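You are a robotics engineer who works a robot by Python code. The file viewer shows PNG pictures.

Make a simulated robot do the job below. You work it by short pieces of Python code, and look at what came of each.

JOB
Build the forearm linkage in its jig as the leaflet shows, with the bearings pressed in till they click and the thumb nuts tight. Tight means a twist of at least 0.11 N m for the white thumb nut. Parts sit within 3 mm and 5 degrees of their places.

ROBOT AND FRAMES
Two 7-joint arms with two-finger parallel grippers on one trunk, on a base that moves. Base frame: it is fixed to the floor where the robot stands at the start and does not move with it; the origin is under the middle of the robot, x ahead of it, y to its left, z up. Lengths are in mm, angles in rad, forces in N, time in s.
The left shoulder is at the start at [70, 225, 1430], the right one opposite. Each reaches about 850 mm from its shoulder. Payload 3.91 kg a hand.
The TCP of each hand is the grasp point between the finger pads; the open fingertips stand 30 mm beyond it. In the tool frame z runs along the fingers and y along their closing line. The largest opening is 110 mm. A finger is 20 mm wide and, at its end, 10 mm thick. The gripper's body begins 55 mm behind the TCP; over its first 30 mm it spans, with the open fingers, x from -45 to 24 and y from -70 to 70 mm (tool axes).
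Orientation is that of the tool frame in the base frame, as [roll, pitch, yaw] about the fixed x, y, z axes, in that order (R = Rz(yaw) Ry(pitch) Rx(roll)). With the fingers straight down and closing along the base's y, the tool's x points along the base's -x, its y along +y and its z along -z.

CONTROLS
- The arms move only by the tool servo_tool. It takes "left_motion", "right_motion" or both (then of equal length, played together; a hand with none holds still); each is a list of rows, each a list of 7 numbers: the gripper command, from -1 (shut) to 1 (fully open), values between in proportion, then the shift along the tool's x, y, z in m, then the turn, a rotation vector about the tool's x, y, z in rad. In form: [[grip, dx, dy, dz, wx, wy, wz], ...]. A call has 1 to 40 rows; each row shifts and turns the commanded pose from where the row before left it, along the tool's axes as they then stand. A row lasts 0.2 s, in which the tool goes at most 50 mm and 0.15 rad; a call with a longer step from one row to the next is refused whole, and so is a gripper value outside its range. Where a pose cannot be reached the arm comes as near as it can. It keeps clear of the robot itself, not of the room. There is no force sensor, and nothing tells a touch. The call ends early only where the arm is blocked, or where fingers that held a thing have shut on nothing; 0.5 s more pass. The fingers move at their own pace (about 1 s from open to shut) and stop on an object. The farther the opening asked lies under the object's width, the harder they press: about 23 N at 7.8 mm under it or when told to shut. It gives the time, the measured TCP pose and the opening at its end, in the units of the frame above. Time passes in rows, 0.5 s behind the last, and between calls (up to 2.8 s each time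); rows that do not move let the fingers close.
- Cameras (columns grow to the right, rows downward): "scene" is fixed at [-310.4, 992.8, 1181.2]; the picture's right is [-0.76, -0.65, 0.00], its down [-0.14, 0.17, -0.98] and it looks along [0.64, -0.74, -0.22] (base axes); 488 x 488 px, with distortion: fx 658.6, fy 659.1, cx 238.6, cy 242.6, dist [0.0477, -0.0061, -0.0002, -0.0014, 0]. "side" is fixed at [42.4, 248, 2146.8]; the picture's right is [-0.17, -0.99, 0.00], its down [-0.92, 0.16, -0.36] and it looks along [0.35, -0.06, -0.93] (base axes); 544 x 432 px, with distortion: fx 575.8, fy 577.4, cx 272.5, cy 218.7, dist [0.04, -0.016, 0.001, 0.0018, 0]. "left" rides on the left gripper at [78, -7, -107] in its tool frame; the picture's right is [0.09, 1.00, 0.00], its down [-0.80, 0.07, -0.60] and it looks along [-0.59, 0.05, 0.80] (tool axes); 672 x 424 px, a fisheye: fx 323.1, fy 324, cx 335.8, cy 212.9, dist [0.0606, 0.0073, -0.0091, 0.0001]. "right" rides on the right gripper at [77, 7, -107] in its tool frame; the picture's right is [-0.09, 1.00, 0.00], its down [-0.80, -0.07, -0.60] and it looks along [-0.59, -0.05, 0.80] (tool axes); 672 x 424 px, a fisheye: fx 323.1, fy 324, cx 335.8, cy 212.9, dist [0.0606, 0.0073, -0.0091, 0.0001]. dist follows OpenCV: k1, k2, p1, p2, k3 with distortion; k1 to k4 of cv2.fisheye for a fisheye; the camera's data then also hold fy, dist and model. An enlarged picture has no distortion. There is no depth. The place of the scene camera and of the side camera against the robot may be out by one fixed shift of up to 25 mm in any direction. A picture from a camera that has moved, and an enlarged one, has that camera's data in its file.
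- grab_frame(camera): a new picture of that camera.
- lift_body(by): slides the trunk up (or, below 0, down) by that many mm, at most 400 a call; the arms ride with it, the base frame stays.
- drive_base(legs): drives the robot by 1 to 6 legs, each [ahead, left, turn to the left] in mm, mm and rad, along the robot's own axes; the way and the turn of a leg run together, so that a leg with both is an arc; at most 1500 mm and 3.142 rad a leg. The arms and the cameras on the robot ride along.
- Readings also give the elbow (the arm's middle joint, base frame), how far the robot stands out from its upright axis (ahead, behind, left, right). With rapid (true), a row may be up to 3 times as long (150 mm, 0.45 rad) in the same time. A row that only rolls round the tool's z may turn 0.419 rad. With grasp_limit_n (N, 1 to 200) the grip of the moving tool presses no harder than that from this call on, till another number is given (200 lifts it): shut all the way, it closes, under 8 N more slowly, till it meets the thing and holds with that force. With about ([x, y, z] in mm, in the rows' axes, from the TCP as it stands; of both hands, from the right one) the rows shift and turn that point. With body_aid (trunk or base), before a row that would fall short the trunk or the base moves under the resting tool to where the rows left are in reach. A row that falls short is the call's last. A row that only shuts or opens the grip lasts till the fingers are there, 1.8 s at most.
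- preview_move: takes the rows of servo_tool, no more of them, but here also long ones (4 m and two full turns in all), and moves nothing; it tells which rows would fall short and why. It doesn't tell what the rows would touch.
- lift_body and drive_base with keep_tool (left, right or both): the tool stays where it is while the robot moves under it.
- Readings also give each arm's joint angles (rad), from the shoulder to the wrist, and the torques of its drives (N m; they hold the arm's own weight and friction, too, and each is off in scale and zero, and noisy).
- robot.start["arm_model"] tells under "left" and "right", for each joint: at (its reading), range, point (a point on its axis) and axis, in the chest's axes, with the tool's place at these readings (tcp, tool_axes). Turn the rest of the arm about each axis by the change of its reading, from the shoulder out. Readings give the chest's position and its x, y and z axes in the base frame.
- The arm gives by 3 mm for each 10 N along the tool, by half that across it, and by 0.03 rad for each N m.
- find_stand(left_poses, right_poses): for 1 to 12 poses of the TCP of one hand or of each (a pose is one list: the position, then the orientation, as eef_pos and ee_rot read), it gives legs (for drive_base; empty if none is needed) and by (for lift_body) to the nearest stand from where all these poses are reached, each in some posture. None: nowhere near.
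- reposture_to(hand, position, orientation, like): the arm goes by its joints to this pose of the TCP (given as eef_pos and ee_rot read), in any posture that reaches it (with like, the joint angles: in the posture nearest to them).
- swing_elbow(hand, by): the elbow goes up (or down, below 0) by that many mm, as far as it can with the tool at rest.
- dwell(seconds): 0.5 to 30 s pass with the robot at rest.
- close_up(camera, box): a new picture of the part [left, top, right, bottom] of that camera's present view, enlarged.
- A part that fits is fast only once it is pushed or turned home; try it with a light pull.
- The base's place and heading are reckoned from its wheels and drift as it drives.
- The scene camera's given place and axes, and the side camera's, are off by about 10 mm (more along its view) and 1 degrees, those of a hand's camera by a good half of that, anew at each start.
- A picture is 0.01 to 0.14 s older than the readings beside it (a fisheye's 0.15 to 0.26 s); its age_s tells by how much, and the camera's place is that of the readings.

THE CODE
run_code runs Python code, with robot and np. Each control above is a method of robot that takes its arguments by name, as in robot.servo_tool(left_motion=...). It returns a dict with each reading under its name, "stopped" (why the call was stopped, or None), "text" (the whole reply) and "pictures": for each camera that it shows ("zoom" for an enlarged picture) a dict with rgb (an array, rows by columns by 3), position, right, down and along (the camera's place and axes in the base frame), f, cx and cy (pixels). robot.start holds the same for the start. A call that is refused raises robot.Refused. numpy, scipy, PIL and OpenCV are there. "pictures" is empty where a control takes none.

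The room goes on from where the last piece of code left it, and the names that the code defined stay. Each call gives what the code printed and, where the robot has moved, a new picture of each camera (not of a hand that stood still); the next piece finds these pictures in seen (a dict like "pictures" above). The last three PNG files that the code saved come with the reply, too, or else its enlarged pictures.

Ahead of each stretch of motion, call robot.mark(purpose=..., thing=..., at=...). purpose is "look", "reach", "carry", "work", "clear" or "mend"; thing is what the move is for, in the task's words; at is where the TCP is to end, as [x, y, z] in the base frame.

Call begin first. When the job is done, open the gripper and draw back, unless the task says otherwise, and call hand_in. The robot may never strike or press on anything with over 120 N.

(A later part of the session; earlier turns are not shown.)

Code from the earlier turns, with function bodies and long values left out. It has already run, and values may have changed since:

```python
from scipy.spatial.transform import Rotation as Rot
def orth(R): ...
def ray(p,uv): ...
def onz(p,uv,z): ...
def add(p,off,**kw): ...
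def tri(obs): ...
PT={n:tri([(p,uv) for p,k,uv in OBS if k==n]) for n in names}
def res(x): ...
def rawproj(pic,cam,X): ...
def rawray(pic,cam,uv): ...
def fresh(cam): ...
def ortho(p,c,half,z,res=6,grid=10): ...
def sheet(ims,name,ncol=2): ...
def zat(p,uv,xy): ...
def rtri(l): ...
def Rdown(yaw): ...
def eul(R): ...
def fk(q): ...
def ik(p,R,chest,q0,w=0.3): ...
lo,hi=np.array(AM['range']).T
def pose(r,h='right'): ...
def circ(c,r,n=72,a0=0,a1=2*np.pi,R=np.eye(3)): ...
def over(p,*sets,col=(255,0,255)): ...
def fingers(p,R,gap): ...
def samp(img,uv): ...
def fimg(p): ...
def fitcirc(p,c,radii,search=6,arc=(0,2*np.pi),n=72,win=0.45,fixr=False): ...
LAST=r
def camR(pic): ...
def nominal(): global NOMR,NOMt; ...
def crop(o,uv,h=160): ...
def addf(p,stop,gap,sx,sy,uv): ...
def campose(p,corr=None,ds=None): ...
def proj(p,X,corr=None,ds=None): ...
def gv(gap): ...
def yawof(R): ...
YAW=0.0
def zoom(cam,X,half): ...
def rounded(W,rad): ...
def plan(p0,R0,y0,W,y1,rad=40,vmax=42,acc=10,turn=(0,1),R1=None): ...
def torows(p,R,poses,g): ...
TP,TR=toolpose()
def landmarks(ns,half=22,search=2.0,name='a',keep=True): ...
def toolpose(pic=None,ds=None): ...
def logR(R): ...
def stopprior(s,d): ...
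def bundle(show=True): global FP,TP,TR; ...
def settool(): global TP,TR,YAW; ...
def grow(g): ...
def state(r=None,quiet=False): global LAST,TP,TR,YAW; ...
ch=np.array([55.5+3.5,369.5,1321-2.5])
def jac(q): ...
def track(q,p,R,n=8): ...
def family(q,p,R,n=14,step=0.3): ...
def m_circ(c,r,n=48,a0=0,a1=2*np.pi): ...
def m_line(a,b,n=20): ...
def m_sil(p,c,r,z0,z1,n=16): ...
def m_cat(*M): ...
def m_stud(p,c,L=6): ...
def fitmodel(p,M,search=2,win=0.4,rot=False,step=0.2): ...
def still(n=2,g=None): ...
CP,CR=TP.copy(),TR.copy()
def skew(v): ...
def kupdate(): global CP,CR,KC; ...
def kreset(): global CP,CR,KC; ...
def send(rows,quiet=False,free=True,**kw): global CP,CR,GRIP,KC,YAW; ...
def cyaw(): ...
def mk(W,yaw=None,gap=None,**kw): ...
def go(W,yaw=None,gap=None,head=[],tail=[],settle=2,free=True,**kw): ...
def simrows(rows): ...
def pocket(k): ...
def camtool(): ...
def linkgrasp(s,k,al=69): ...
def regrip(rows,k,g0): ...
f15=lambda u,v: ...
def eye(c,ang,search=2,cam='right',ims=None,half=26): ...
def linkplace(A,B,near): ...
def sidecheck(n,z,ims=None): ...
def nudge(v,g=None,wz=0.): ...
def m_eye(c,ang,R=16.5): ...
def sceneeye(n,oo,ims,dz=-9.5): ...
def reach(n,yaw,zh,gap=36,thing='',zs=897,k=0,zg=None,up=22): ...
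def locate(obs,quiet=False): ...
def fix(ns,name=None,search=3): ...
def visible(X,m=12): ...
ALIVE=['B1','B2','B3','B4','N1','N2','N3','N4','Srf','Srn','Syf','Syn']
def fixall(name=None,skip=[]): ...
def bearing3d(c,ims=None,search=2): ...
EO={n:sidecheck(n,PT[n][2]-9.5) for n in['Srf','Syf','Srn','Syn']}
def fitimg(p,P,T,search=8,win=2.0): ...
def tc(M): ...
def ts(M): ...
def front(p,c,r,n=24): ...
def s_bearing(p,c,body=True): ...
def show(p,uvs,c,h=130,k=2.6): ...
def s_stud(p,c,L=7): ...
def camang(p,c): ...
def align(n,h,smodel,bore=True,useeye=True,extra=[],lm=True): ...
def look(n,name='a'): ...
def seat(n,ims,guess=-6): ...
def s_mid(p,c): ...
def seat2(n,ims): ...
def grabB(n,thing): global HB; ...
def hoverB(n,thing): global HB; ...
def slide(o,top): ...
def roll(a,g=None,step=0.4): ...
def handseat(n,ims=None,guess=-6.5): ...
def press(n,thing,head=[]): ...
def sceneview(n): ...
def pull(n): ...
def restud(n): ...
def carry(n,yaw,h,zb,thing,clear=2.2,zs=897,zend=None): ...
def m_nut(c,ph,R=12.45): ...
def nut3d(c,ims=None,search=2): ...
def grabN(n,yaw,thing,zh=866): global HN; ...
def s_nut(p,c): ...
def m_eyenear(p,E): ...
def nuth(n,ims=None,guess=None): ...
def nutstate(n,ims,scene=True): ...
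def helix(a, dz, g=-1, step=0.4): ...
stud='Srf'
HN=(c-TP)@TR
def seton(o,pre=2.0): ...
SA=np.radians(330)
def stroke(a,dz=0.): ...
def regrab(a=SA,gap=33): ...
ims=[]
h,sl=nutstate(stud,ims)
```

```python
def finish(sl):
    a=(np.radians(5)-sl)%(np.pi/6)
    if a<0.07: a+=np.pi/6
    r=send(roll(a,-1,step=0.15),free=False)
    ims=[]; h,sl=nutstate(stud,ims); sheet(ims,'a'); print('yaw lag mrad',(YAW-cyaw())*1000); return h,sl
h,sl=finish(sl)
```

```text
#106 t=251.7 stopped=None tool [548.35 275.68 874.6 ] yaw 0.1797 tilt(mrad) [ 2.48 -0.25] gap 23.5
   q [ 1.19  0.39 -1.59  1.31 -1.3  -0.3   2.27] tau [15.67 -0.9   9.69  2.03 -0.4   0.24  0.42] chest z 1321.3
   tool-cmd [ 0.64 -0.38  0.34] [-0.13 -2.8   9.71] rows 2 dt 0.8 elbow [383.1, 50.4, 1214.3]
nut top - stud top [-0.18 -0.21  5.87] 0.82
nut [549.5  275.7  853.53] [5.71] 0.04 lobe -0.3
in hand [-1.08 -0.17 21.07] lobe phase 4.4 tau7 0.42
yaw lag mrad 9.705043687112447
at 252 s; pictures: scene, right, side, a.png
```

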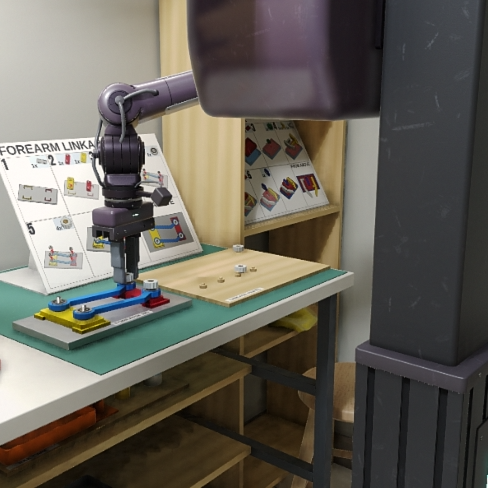

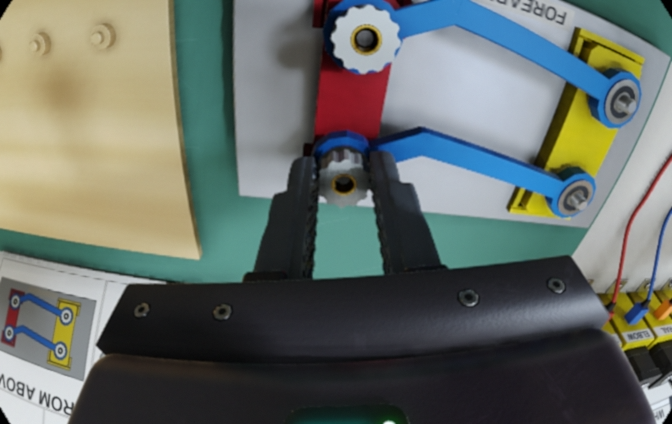

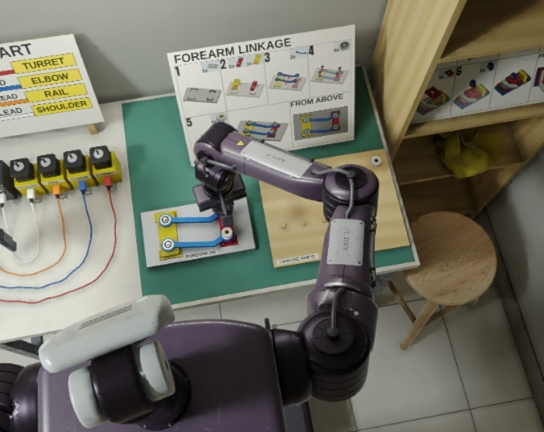

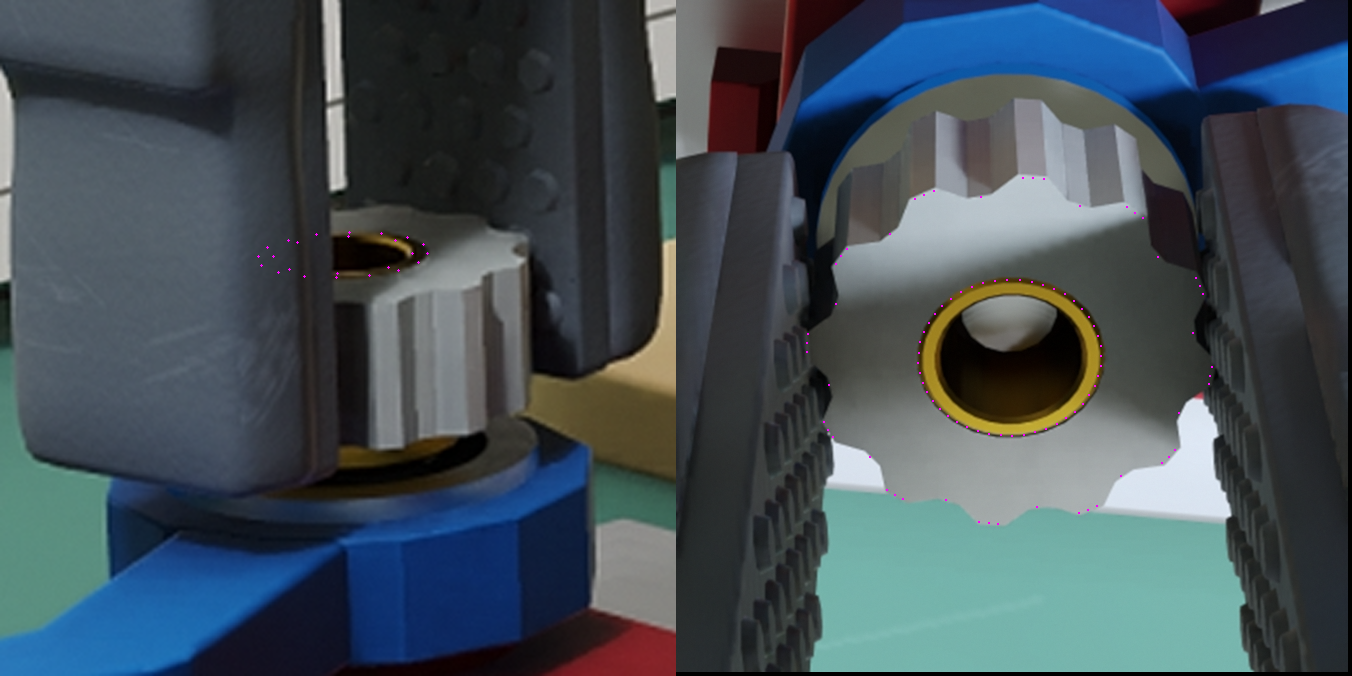

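```python
print({k:v for k,v in PT.items() if k[0] in 'PN'})
sheet([zoom('side',PT['N1'],130)['rgb'],zoom('scene',PT['N1']+[0,0,60],170)['rgb'],zoom('side',PT['N2'],60)['rgb'],zoom('scene',PT['N2'],60)['rgb']],'a')
```

```text
{'N1': array([ 624.39, -116.54,  822.7 ]), 'N2': array([509.3 ,  12.88, 822.7 ]), 'N3': array([456.08,  67.77, 822.68]), 'N4': array([438.9 ,  30.29, 822.71]), 'P1': array([493.44, 139.3 , 819.29]), 'P2': array([494.2 ,  89.6 , 819.28]), 'P3': array([494.82,  39.53, 819.28]), 'P4': array([495.35, -10.21, 819.27])}
at 252 s; pictures: a.png
```

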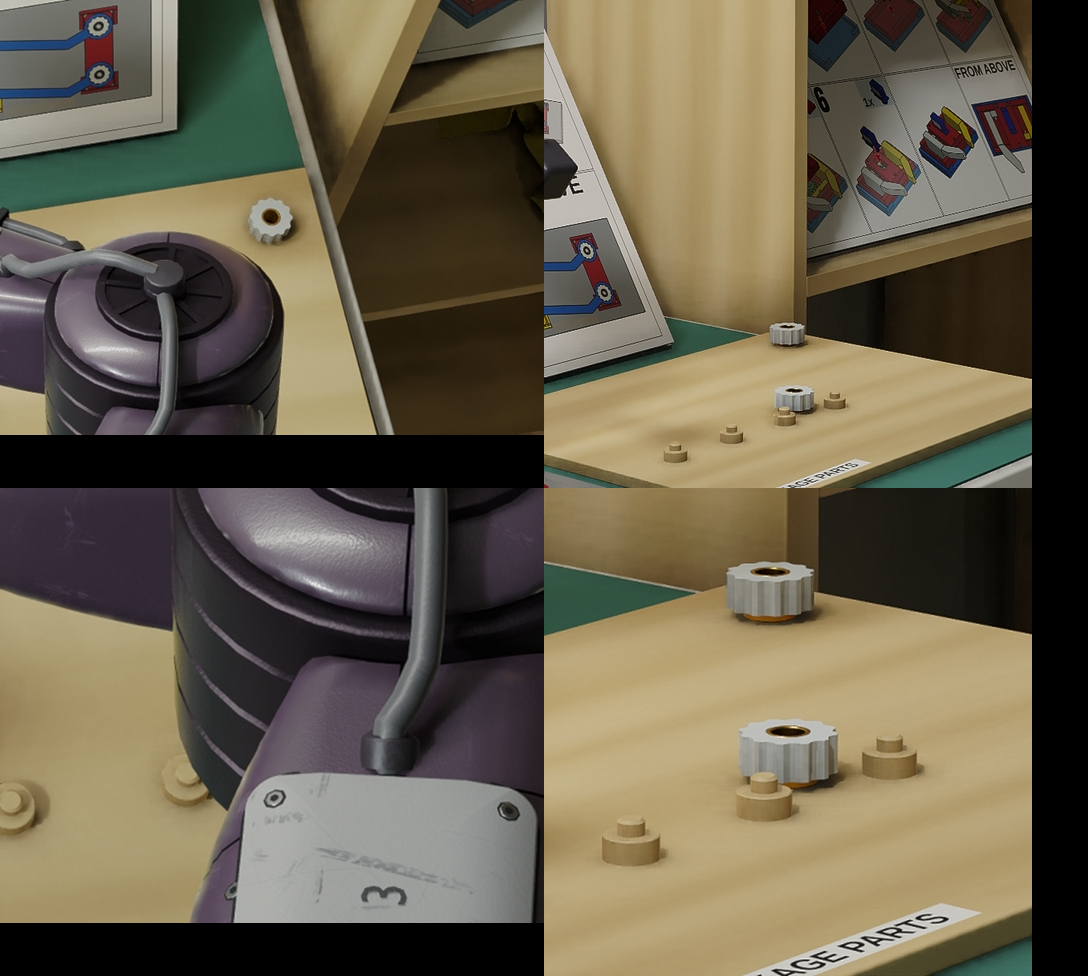

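```python
def simseq(q,p,R,yaw0,legs):
    for W,yaw,kw in legs:
        rows=torows(p,R,plan(p,R,yaw0,W,yaw,**kw),-1); Q=[]
        for w in rows:
            p=p+R@np.array(w[1:4])*1000; R=R@Rot.from_rotvec(w[4:]).as_matrix(); q=track(q,p,R); Q.append(q)
        Q=np.array(Q); yaw0=yaw; print(len(rows),'end',Q[-1],'margin',np.minimum(Q-lo,hi-Q).min(0),'err',np.linalg.norm(fk(q)[0]+ch-p).round(1))
    return q,p,R
q0=np.array(LAST['right_joint angles'])
for yy in [75,255]:
  for s in ['Syf','Syn']:
    c=PT['N2']; S=PT[s]; print(yy,s)
    simseq(q0,CP.copy(),CR.copy(),cyaw(),[([[CP[0],CP[1],903],[c[0],c[1],892],[c[0],c[1],866]],np.radians(yy),dict(rad=[(16,45),(24,45)],turn=(0.1,0.95),vmax=44,acc=11)),([c+[0,0,21.7]],np.radians(yy),dict(vmax=10,acc=5)),([[c[0],c[1],903],[S[0],S[1],903],S+[0,0,37]],5.7,dict(rad=[(42,50),(15,35)],turn=(0.1,0.95),vmax=42,acc=9))])
print(lo,hi)
```

```text
75 Syf
13 end [ 1.26  1.03 -1.77  1.5  -1.09 -0.13  0.72] margin [1.68 0.79 0.79 0.93 0.11 1.72 0.7 ] err 0.0
4 end [ 1.22  1.   -1.79  1.45 -1.04 -0.13  0.7 ] margin [1.71 1.4  0.78 1.02 0.38 1.88 2.29] err 0.0
40 end [ 1.59 -0.18 -2.3   1.14 -0.89  0.31 -2.71] margin [1.33 0.22 0.26 0.88 0.28 1.7  0.29] err 0.0
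75 Syn
13 end [ 1.26  1.03 -1.77  1.5  -1.09 -0.13  0.72] margin [1.68 0.79 0.79 0.93 0.11 1.72 0.7 ] err 0.0
4 end [ 1.22  1.   -1.79  1.45 -1.04 -0.13  0.7 ] margin [1.71 1.4  0.78 1.02 0.38 1.88 2.29] err 0.0
40 end [ 1.59 -0.09 -2.2   1.4  -0.95  0.12 -2.61] margin [1.34 0.31 0.36 0.8  0.29 1.85 0.39] err 0.0
255 Syf
40 end [ 1.64  0.92 -2.35  1.55 -0.85  0.06 -2.24] margin [1.29 0.79 0.21 0.89 0.11 1.72 0.7 ] err 0.0
4 end [ 1.58  0.89 -2.36  1.5  -0.8   0.06 -2.24] margin [1.34 1.29 0.21 0.97 0.63 1.95 0.76] err 0.0
16 end [ 1.57 -0.16 -2.26  1.13 -0.93  0.28 -2.74] margin [1.25 0.24 0.21 0.84 0.52 1.73 0.26] err 0.0
255 Syn
40 end [ 1.64  0.92 -2.35  1.55 -0.85  0.06 -2.24] margin [1.29 0.79 0.21 0.89 0.11 1.72 0.7 ] err 0.0
4 end [ 1.58  0.89 -2.36  1.5  -0.8   0.06 -2.24] margin [1.34 1.29 0.21 0.97 0.63 1.95 0.76] err 0.0
16 end [ 1.59 -0.09 -2.2   1.4  -0.95  0.12 -2.61] margin [1.24 0.31 0.21 0.76 0.5  1.88 0.39] err 0.0
[-1.15 -0.4  -2.57  0.03 -1.47 -2.01 -3.  ] [2.97 2.57 2.57 2.51 1.47 2.01 3.  ]
at 252 s; pictures: none, as the robot has not moved
```

```python
def fixall(name=None,skip=[]):
    ns=[n for n in ALIVE if n not in skip and visible(PT[n]) and np.linalg.norm(PT[n]-TP)<260]
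    return fix(ns,name) if ns else {}
robot.mark(purpose='clear',thing='second thumb nut',at=[float(CP[0]),float(CP[1]),903.])
r=send(grow(gv(34)),free=False)
n='N2'; yaw=np.radians(75)
r=reach(n,yaw,866,gap=34,thing='third thumb nut',zg=PT[n][2]+22); _=fixall()
ims=[]; c,ph,e=nut3d(PT[n],ims)
p=zoom('right',PT[n],50); ims.append(over(p,fingers(PT[n]+[0,0,21.7],TR,34),PT[n])); sheet(ims,'a')
```

```text
#107 t=252.5 stopped=None tool [547.18 275.17 874.57] yaw 0.1715 tilt(mrad) [ 0.65 -1.  ] gap 33.6
   q [ 1.19  0.39 -1.59  1.31 -1.31 -0.3   2.28] tau [16.53 -1.21  9.73  1.56 -0.16  0.09  0.05] chest z 1321.3
   tool-cmd [-0.53 -0.88  0.32] [-0.87 -0.98  1.57] rows 1 dt 0.8 elbow [385.4, 45.2, 1213.7]
sim end [ 1.26  1.03 -1.77  1.5  -1.09 -0.13  0.72] margin [1.68 0.79 0.79 0.93 0.11 1.72 0.7 ]
#108 t=256.2 stopped=None tool [508.1   14.72 863.22] yaw 1.3070 tilt(mrad) [-1.74  1.3 ] gap 33.6
   q [ 1.34  1.02 -1.9   1.51 -1.03 -0.09  0.75] tau [12.87  1.3   9.65  0.12 -0.29 -0.01  0.02] chest z 1321.5
   tool-cmd [-1.2   1.84 -2.78] [ 1.3   1.74 -1.98] rows 15 dt 3.7 elbow [288.4, -101.6, 1275.5]
N1 [0.47 0.78 0.  ] [5.63] 0.051
N2 [-0.18  1.47  0.  ] [5.43] 0.009
res [ 0.08 -0.1  -0.4  -0.27]
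tool [508.38  13.68 862.47] yaw 1.3068 tilt [-1.85  1.03] tool-cmd [-0.4   0.08 -2.35] [ 0.13  1.55 -1.73]
nut [509.15  12.81 822.7 ] [5.54] 0.037 lobe 0.6
at 256 s; pictures: scene, right, side, a.png
```

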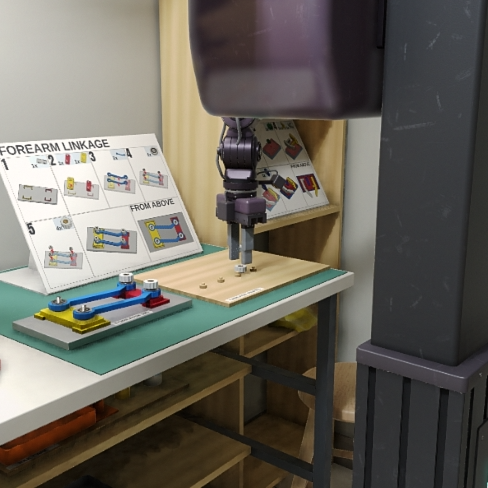

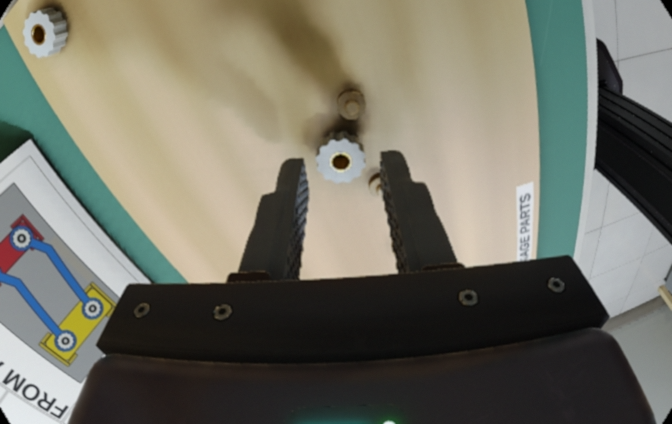

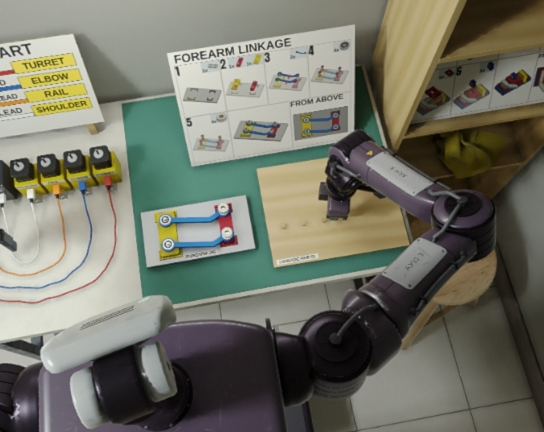

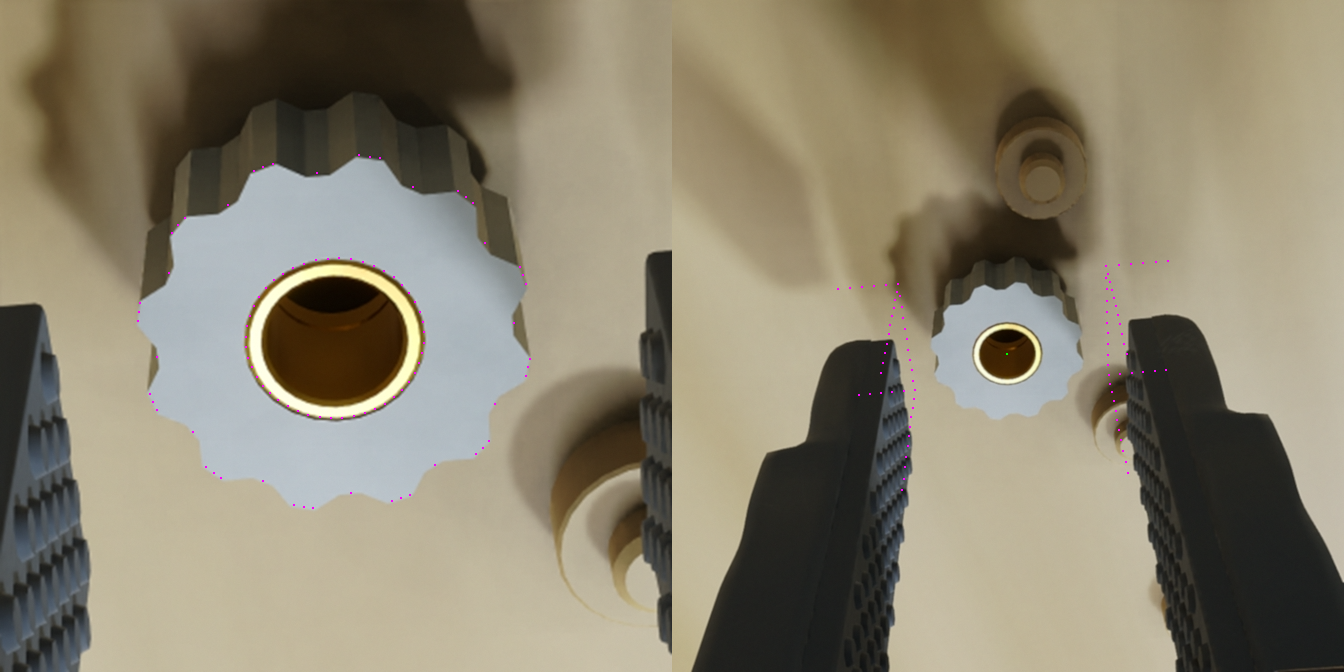

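```python
_=fixall(); ims=[]; c,ph,e=nut3d(PT[n],ims)
def down(n,y):
    global HN
    off=(TP-CP)*0.5
    r=send(mk([PT[n]+[0,0,22.2]-off],y,vmax=10,acc=5)+grow(-1),free=False)
    ALIVE.remove(n); _=fixall(); c,ph,e=nut3d(PT[n],ims); HN=(c-TP)@TR; print('in hand',HN)
    z1=zoom('scene',PT[n],42); sheet(ims+[over(z1,fingers(TP,TR,LAST['right_finger_gap']),PT[n])],'c')
    assert 22<LAST['right_finger_gap']<25.5
down(n,np.radians(75.6))
for k in ['Syf','Syn']:
    restud(k); EO[k]=sidecheck(k,PT[k][2]-9.5)
print(nuth('Srf',None,guess=5.8),nuth('Srn',None,guess=5.8))
```

```text
N1 [0.   0.01 0.  ] [5.6] 0.053
N2 [-0.03  0.04  0.  ] [5.4] 0.009
res [ 0.07 -0.1  -0.39 -0.27]
tool [508.38  13.68 862.48] yaw 1.3068 tilt [-1.84  1.02] tool-cmd [-0.4   0.08 -2.34] [ 0.12  1.55 -1.72]
nut [509.16  12.81 822.7 ] [5.54] 0.04 lobe 0.6
#109 t=258.0 stopped=None tool [508.27  14.07 846.04] yaw 1.3161 tilt(mrad) [ 1.16 -4.72] gap 23.5
   q [ 1.34  0.99 -1.95  1.48 -0.98 -0.08  0.75] tau [13.46  1.32  9.27 -0.12 -0.2   0.04 -0.03] chest z 1319.4
   tool-cmd [-1.23  1.23 -0.03] [-4.72 -1.17 -3.38] rows 5 dt 1.8 elbow [295.5, -96.4, 1272.8]
N1 [-1.24  0.07  0.  ] [5.58] 0.04
res [-0.07  0.15]
tool [509.06  14.13 846.38] yaw 1.3165 tilt [ 1.3 -4.7] tool-cmd [-0.44  1.29  0.31] [-4.7  -1.31 -3.01]
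nut [508.94  12.76 822.7 ] [5.54] 0.042 lobe 1.5
in hand [ 1.25 -0.17 23.69]
Syf moved [-0.01 -0.02] [3.05] 0.034
Syf stud [0.19 0.05] eye-stud [-0.27 -0.39] 0.036 0.205
Syn moved [-0.01  0.01] [3.06] 0.045
Syn stud [0.11 0.04] eye-stud [-0.06  0.11] 0.044 0.163
nut top - stud top [-0.11 -0.14  5.72] 0.44
nut top - stud top [0.04 0.05 5.79] 0.37
5.72410444201364 5.791128995653025
at 258 s; pictures: scene, right, side, c.png
```

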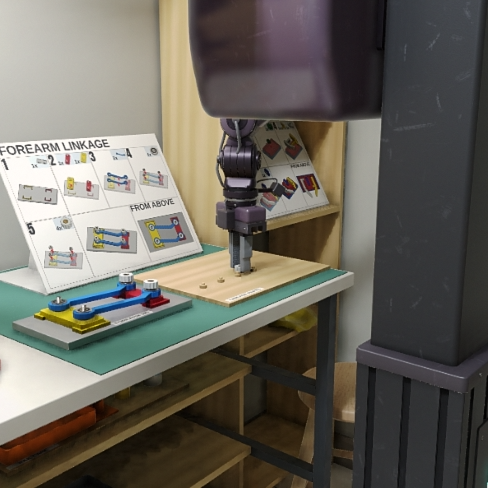

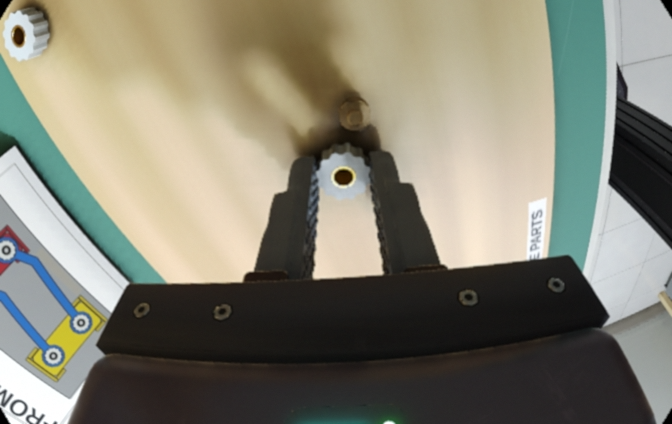

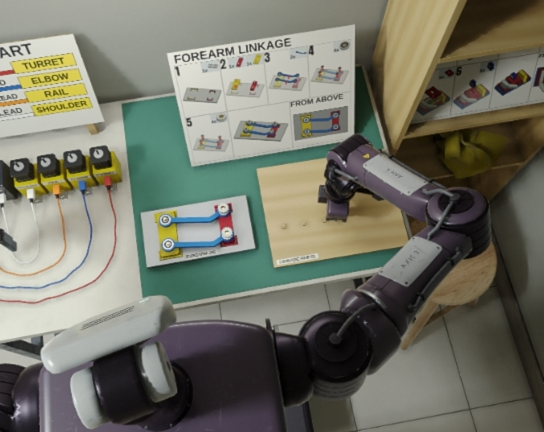

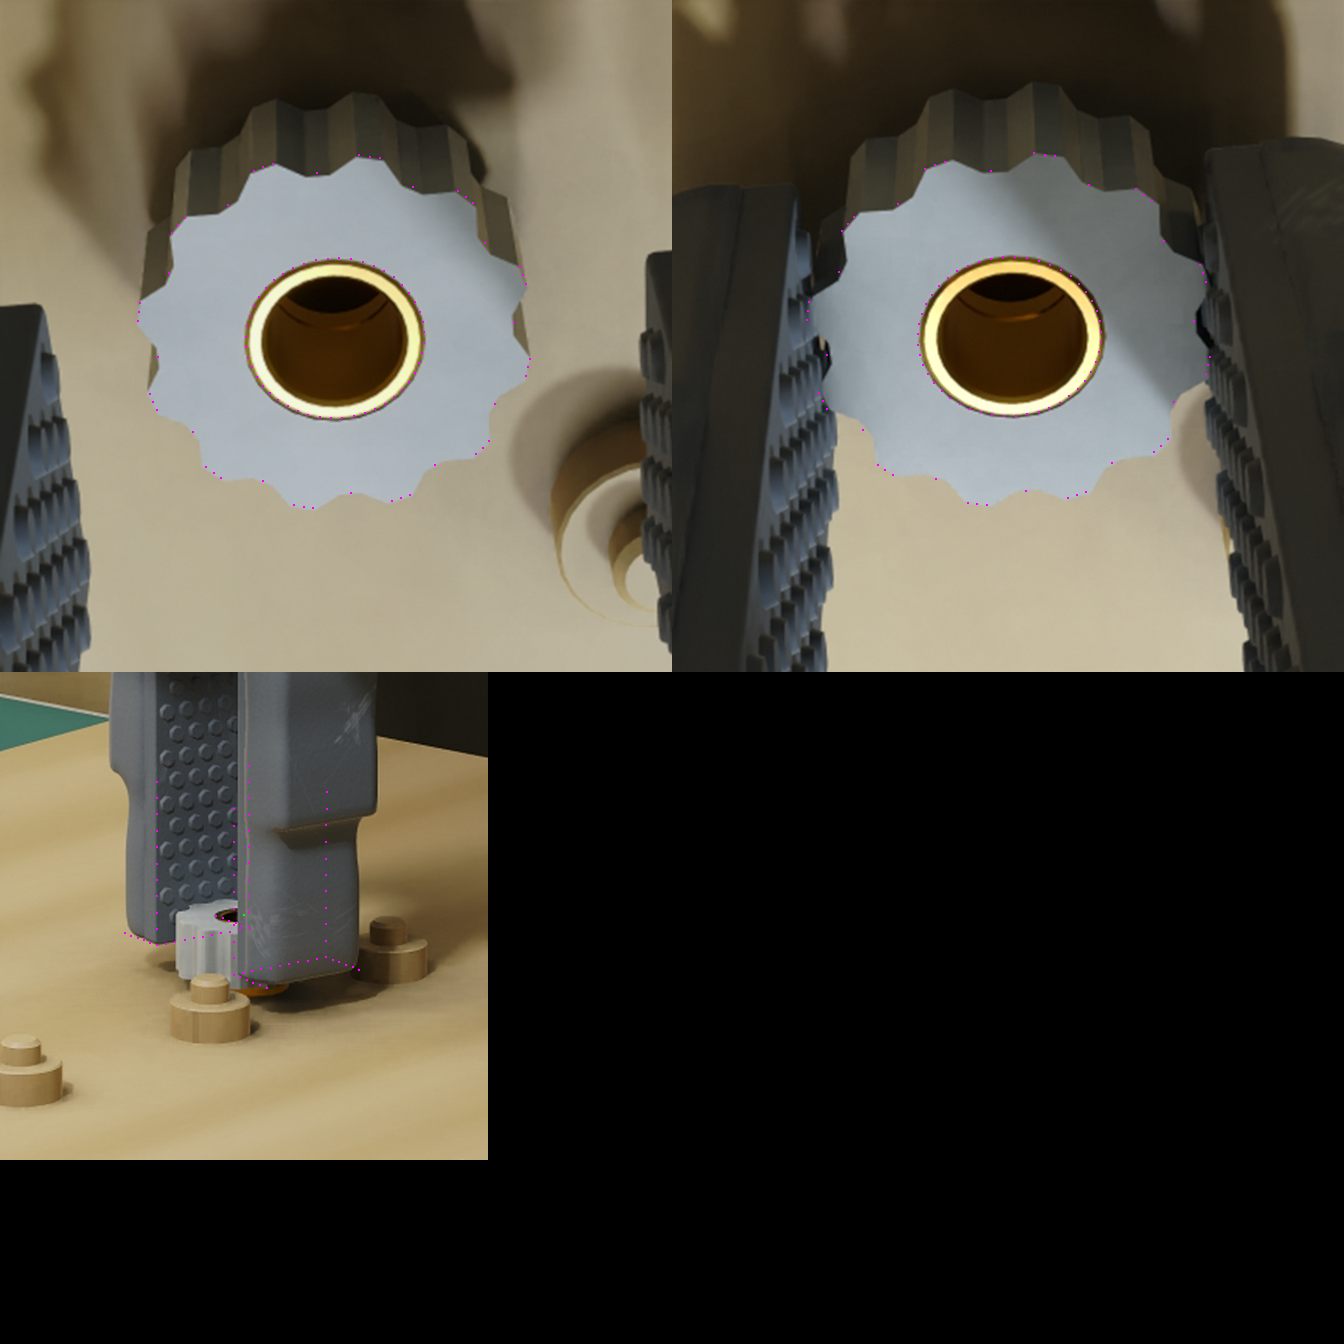

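```python
def carry(n,yaw,h,zb,thing,clear=2.2,zs=897,zend=None,turn=(0.07,0.97)):
    t=PT[n]+[0,0,clear+zb]-Rdown(yaw)@h-[0.4,0,0]
    rows=mk([[CP[0],CP[1],zs],[t[0],t[1],zs],t],yaw,rad=[(42,50),(zs-t[2]-2,35)],turn=turn,vmax=42,acc=9); simrows(rows)
    robot.mark(purpose='carry',thing=thing,at=[t[0],t[1],t[2]-12 if zend is None else zend])
    return send((rows+still(4))[:40])
stud='Syf'
r=carry(stud,5.68,HN,13.2,'third thumb nut',clear=3.0,zs=904,zend=PT[stud][2]+33)
c,ph,e=nut3d(TP+TR@HN); HN=(c-TP)@TR; print(HN)
o=align(stud,HN,s_nut)
print([l for l in LAST['text'].split('\n') if 'allow' in l])
```

```text
sim end [ 1.67 -0.23 -2.44  1.19 -0.74  0.39 -2.56] margin [1.26 0.17 0.13 0.86 0.36 1.61 0.44]
#110 t=266.9 stopped=None tool [546.34 414.75 889.44] yaw 5.6841 tilt(mrad) [ 2.46 -2.84] gap 23.5
   q [ 1.63 -0.18 -2.34  1.17 -0.85  0.33 -2.65] tau [17.09  0.24  7.2  -3.14 -0.07  0.09 -0.02] chest z 1321.2
   tool-cmd [ 1.4  -0.87  0.73] [-2.84 -2.45  4.06] rows 40 dt 8.9 elbow [411.1, 212.6, 1325.6]
nut [545.31 415.33 865.76] [5.69] 0.017 lobe 10.8
[ 1.26 -0.07 23.69]
scene stud [0.2  0.86] 0.72 part [1.56 4.02] 1.02
eye [ 0.93 -0.74  0.  ] 0.023
res [-0.16  0.06  0.23 -2.26]
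tool [545.38 415.17 889.02] yaw 5.6840 tilt [ 2.17 -2.54] tool-cmd [-0.09 -0.16  0.05] [-2.62 -1.88  4.47]
offset [ 0.14 -0.42 16.51]
["right joints allow a turn about the tool's z of: [6.283, -0.524]"]
at 267 s; pictures: scene, right, side, a.png
```

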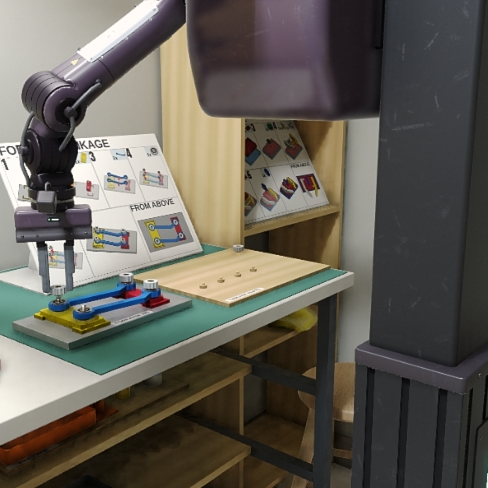

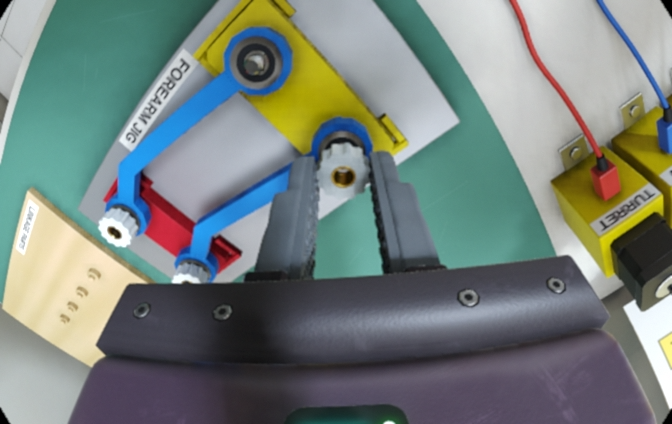

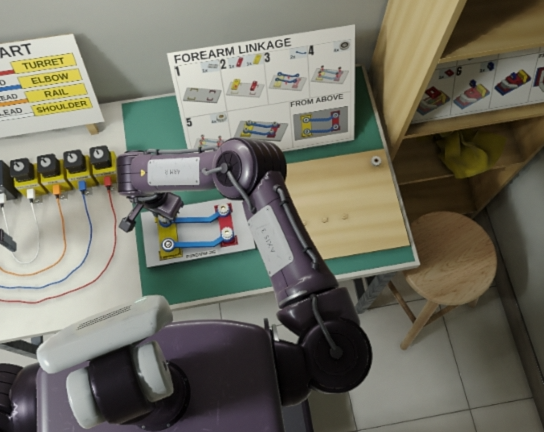

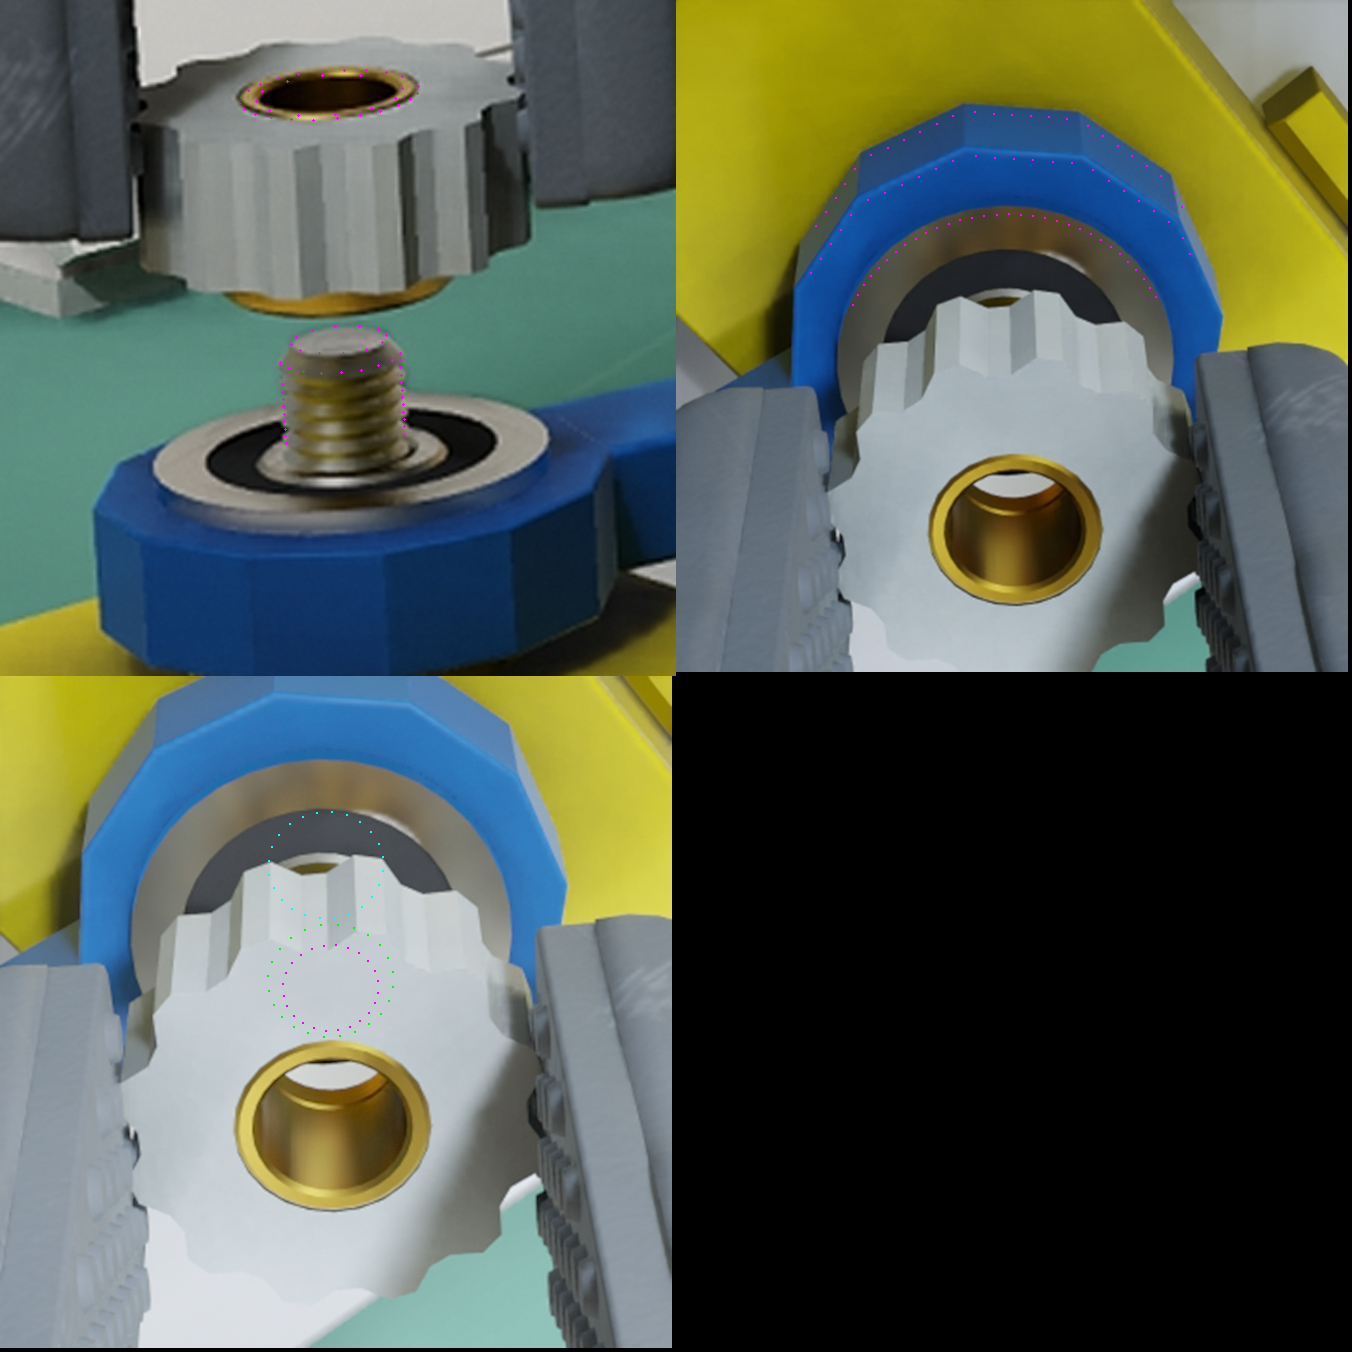

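```python
o[:2]=[0.1,-0.1]
r=seton(o,2.2)
ims=[]; h,sl=nutstate(stud,ims); sheet(ims,'a')
try:
    print(robot.preview_move(right_motion=stroke(SA),about=[1.2,0,0])['text'][:600])
except Exception as e: print('refused',e)
```

```text
#111 t=268.2 stopped=None tool [545.28 414.48 881.6 ] yaw 5.6833 tilt(mrad) [ 0.9  -2.78] gap 23.5
   q [ 1.61 -0.19 -2.35  1.16 -0.84  0.32 -2.65] tau [14.87 -0.41  6.36 -2.91 -0.37  0.17  0.  ] chest z 1321.2
   tool-cmd [-0.1  -0.93  1.84] [-2.85 -0.61  3.77] rows 6 dt 1.3 elbow [411.4, 214.8, 1321.1]
nut top - stud top [-0.35 -0.52  9.44] 1.0
nut [544.24 415.06 857.91] [5.68] 0.014 lobe 10.8
in hand [ 1.24 -0.07 23.69] lobe phase 0.1 tau7 0.0
every row is in reach
at 268 s; pictures: scene, right, side, a.png
```

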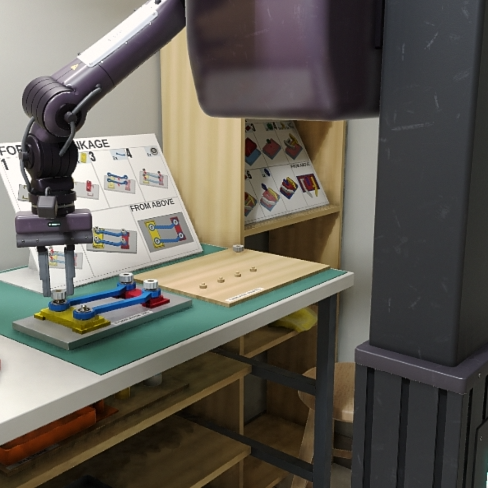

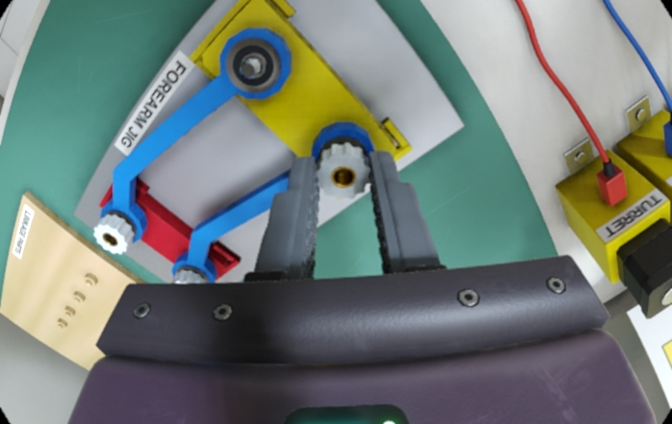

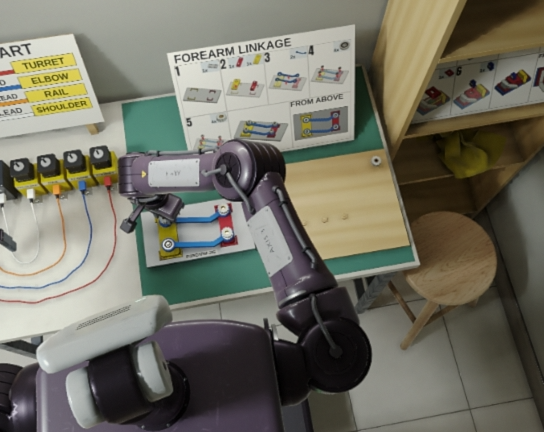

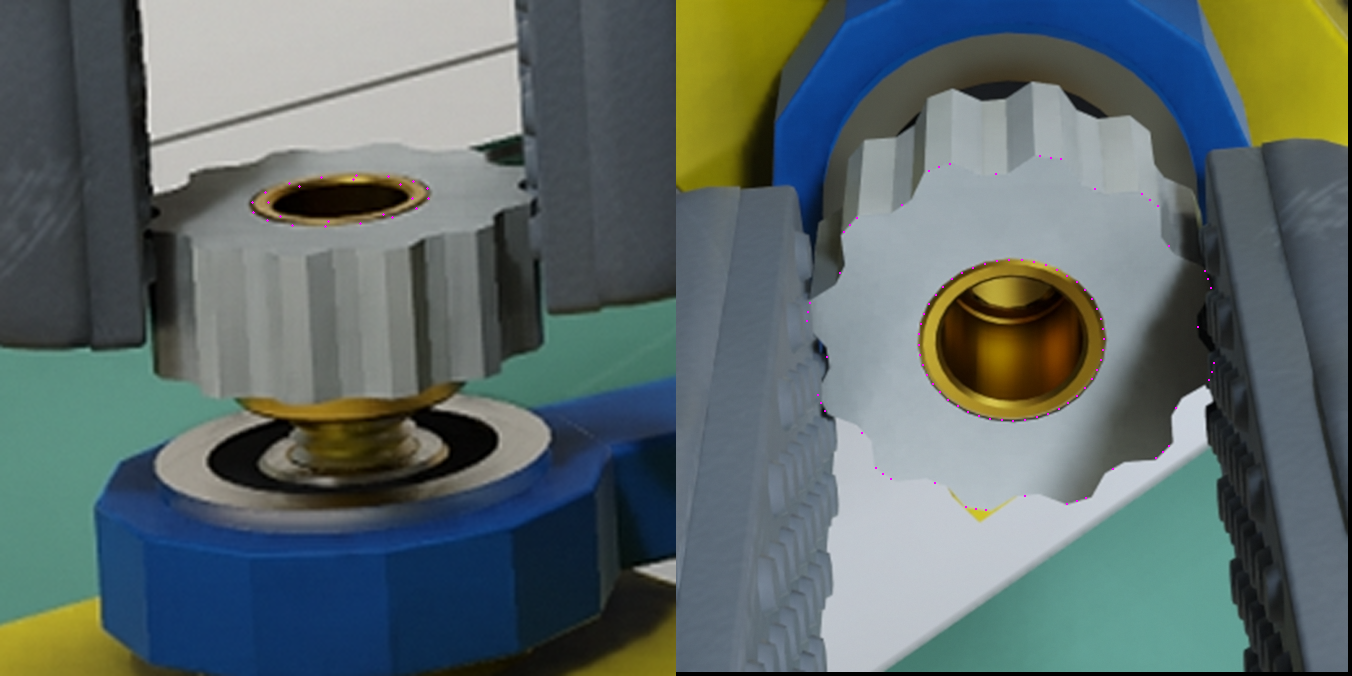

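```python
robot.mark(purpose='work',thing='third thumb nut',at=[float(PT[stud][0]),float(PT[stud][1]),float(CP[2]-3.5)])
AB=np.array([1.2,0,0])
def aboutrows(a,AB):
    # roll in four parts, each with one slow row that keeps the nut's axis in place
    rows=[]; k=4; b=a/k
    for i in range(k):
        h1=(b-0.14)/2; R0=Rot.from_rotvec([0,0,-h1]).as_matrix(); R1=Rot.from_rotvec([0,0,b-h1]).as_matrix(); d=(R0@AB-R1@AB)/1000
        rows+=roll(h1,-1,0.412)+[[-1,float(d[0]),float(d[1]),0,0,0,0.14]]+roll(h1,-1,0.412)
    return rows
def first(AB):
    global CP
    R0=CR.copy()
    try:
        r=send(stroke(SA),free=False,grasp_limit_n=12,about=[float(a) for a in AB]); CP=CP+R0@AB-CR@AB
    except robot.Refused as e:
        print('refused:',e); r=send(aboutrows(SA,AB),free=False,grasp_limit_n=12)
    print(TP-CP)
first(AB)
ims=[]; h,sl=nutstate(stud,ims); sheet(ims,'a')
```

```text
#112 t=271.5 stopped=None tool [545.82 415.74 881.47] yaw -0.0811 tilt(mrad) [-0.58  0.89] gap 23.8
   q [ 1.04 -0.04 -1.26  0.9  -1.44 -0.61  2.46] tau [15.74 -2.27  7.4   2.7  -0.42 -0.18  0.02] chest z 1321.2
   tool-cmd [0.43 0.33 1.71] [ 0.81  0.86 -1.07] rows 14 dt 3.3 elbow [382.5, 175.1, 1169.9]
[ 0.23 -0.26  1.71]
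nut top - stud top [-0.28 -0.41  8.34] 0.63
nut [544.58 415.75 857.79] [5.57] 0.036 lobe 11.1
in hand [ 1.22 -0.11 23.68] lobe phase 0.8 tau7 0.02
at 271 s; pictures: scene, right, side, a.png
```

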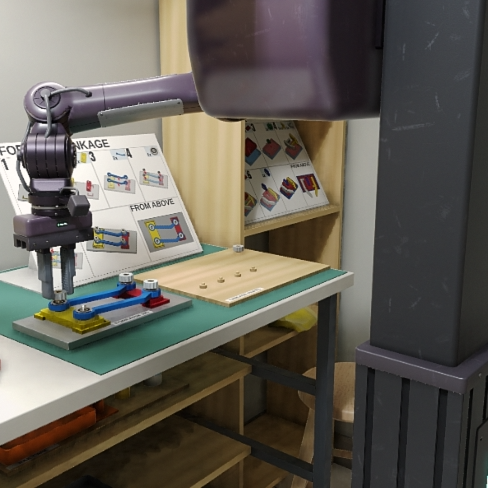

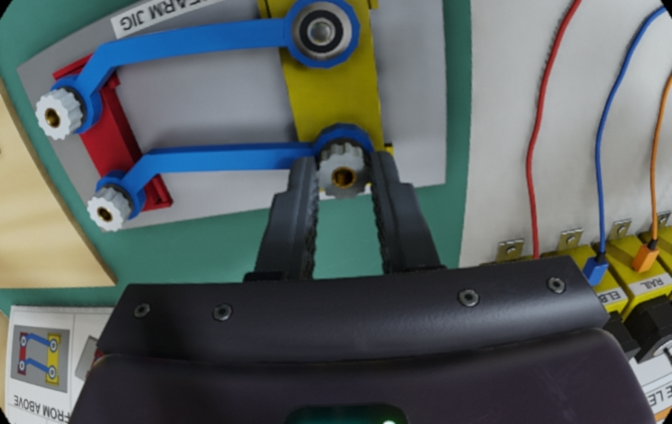

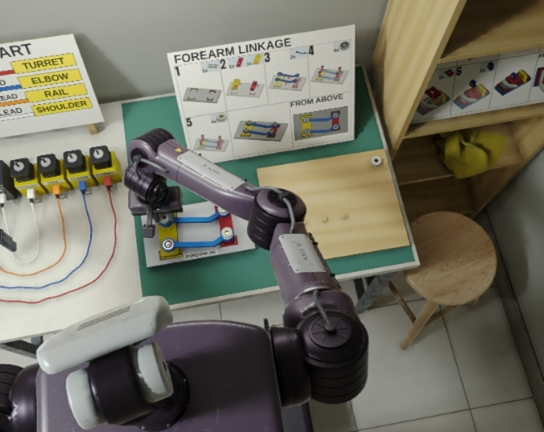

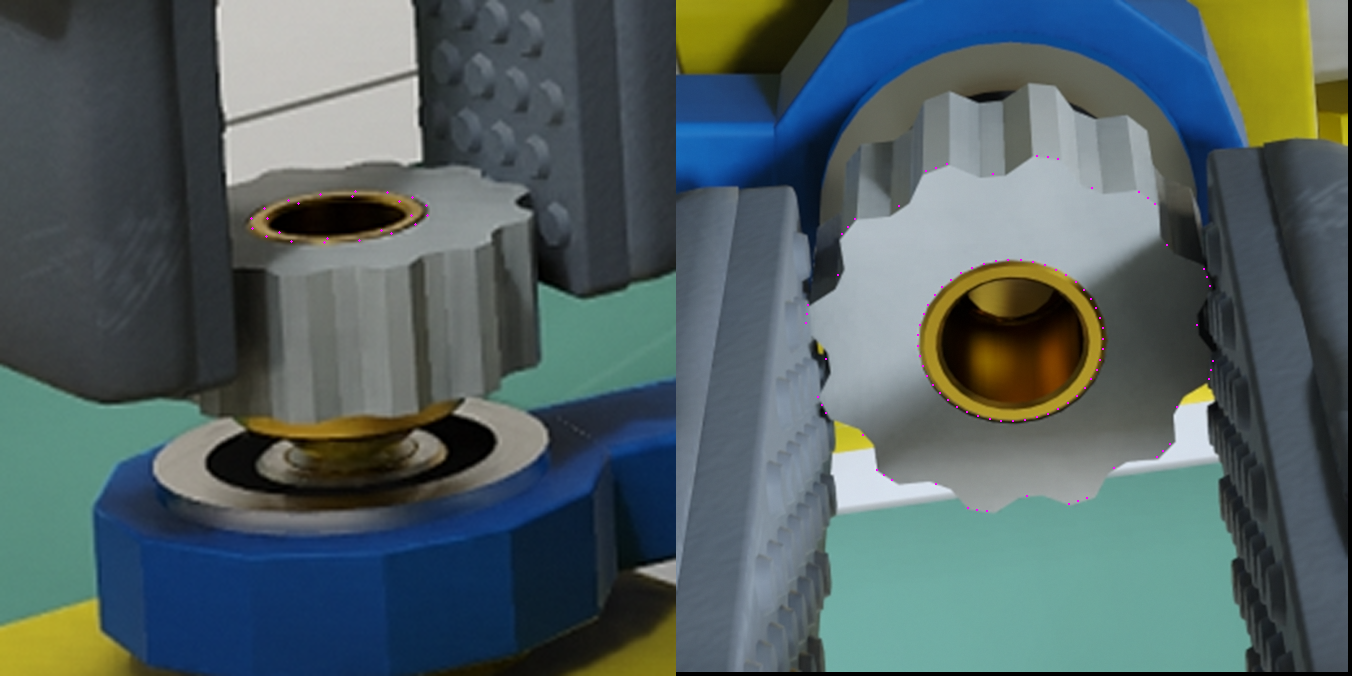

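```python
S2=np.radians(270)
def regrab(a=SA,gap=33,sh=None):
    g=gv(gap)
    if sh is None: return grow(g)+roll(-a,g,step=0.412)+grow(-1)
    return grow(g)+[[g,sh[0]/1000,sh[1]/1000,sh[2]/1000,0,0,-0.14]]+roll(-a+0.14,g,step=0.418)+grow(-1)
def stroke(a,dz=0.):
    if dz==0: return roll(a,-1,step=0.412)
    return nudge([0,0,-dz],-1,0.14)+roll(a-0.14,-1,step=0.418)
ims=[]; HN=np.array([0,0,22.])
for k in range(2):
    r=send(regrab(S2,sh=[1.2,0,0.5] if k==0 else None)+stroke(S2,1.1),free=False,grasp_limit_n=12)
    h,sl=nutstate(stud,ims)
    if not 23<LAST['right_finger_gap']<24.8 or h<6.0: break
sheet(ims,'a')
```

```text
#113 t=278.6 stopped=None tool [544.19 415.9  877.95] yaw -0.0844 tilt(mrad) [-2.57 -0.22] gap 23.6
   q [ 1.02 -0.04 -1.23  0.89 -1.45 -0.64  2.46] tau [15.58 -3.13  7.42  3.68 -0.54 -0.04  0.05] chest z 1319.8
   tool-cmd [-0.21 -0.19 -0.21] [-0.3   2.86 -4.36] rows 26 dt 7.1 elbow [377.3, 173.2, 1170.5]
nut top - stud top [-0.53 -0.79  7.73] 0.79
nut [543.81 415.79 855.95] [5.61] 0.039 lobe 12.3
in hand [ 0.32 -0.13 22.  ] lobe phase 2.1 tau7 0.05
#114 t=285.7 stopped=None tool [544.43 416.02 878.21] yaw -0.0794 tilt(mrad) [-2.53 -0.58] gap 23.6
   q [ 1.01 -0.05 -1.21  0.88 -1.45 -0.66  2.44] tau [16.4  -3.83  7.51  3.69 -0.49 -0.06  0.01] chest z 1322.2
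   tool-cmd [ 0.03 -0.07  1.15] [-0.65  2.82  0.6 ] rows 26 dt 7.1 elbow [377.0, 177.2, 1167.0]
nut top - stud top [-0.45 -0.67  6.68] 0.61
nut [543.55 415.97 856.21] [5.55] 0.033 lobe 12.8
in hand [ 0.82 -0.11 22.  ] lobe phase 2.4 tau7 0.01
at 286 s; pictures: scene, side, a.png
```

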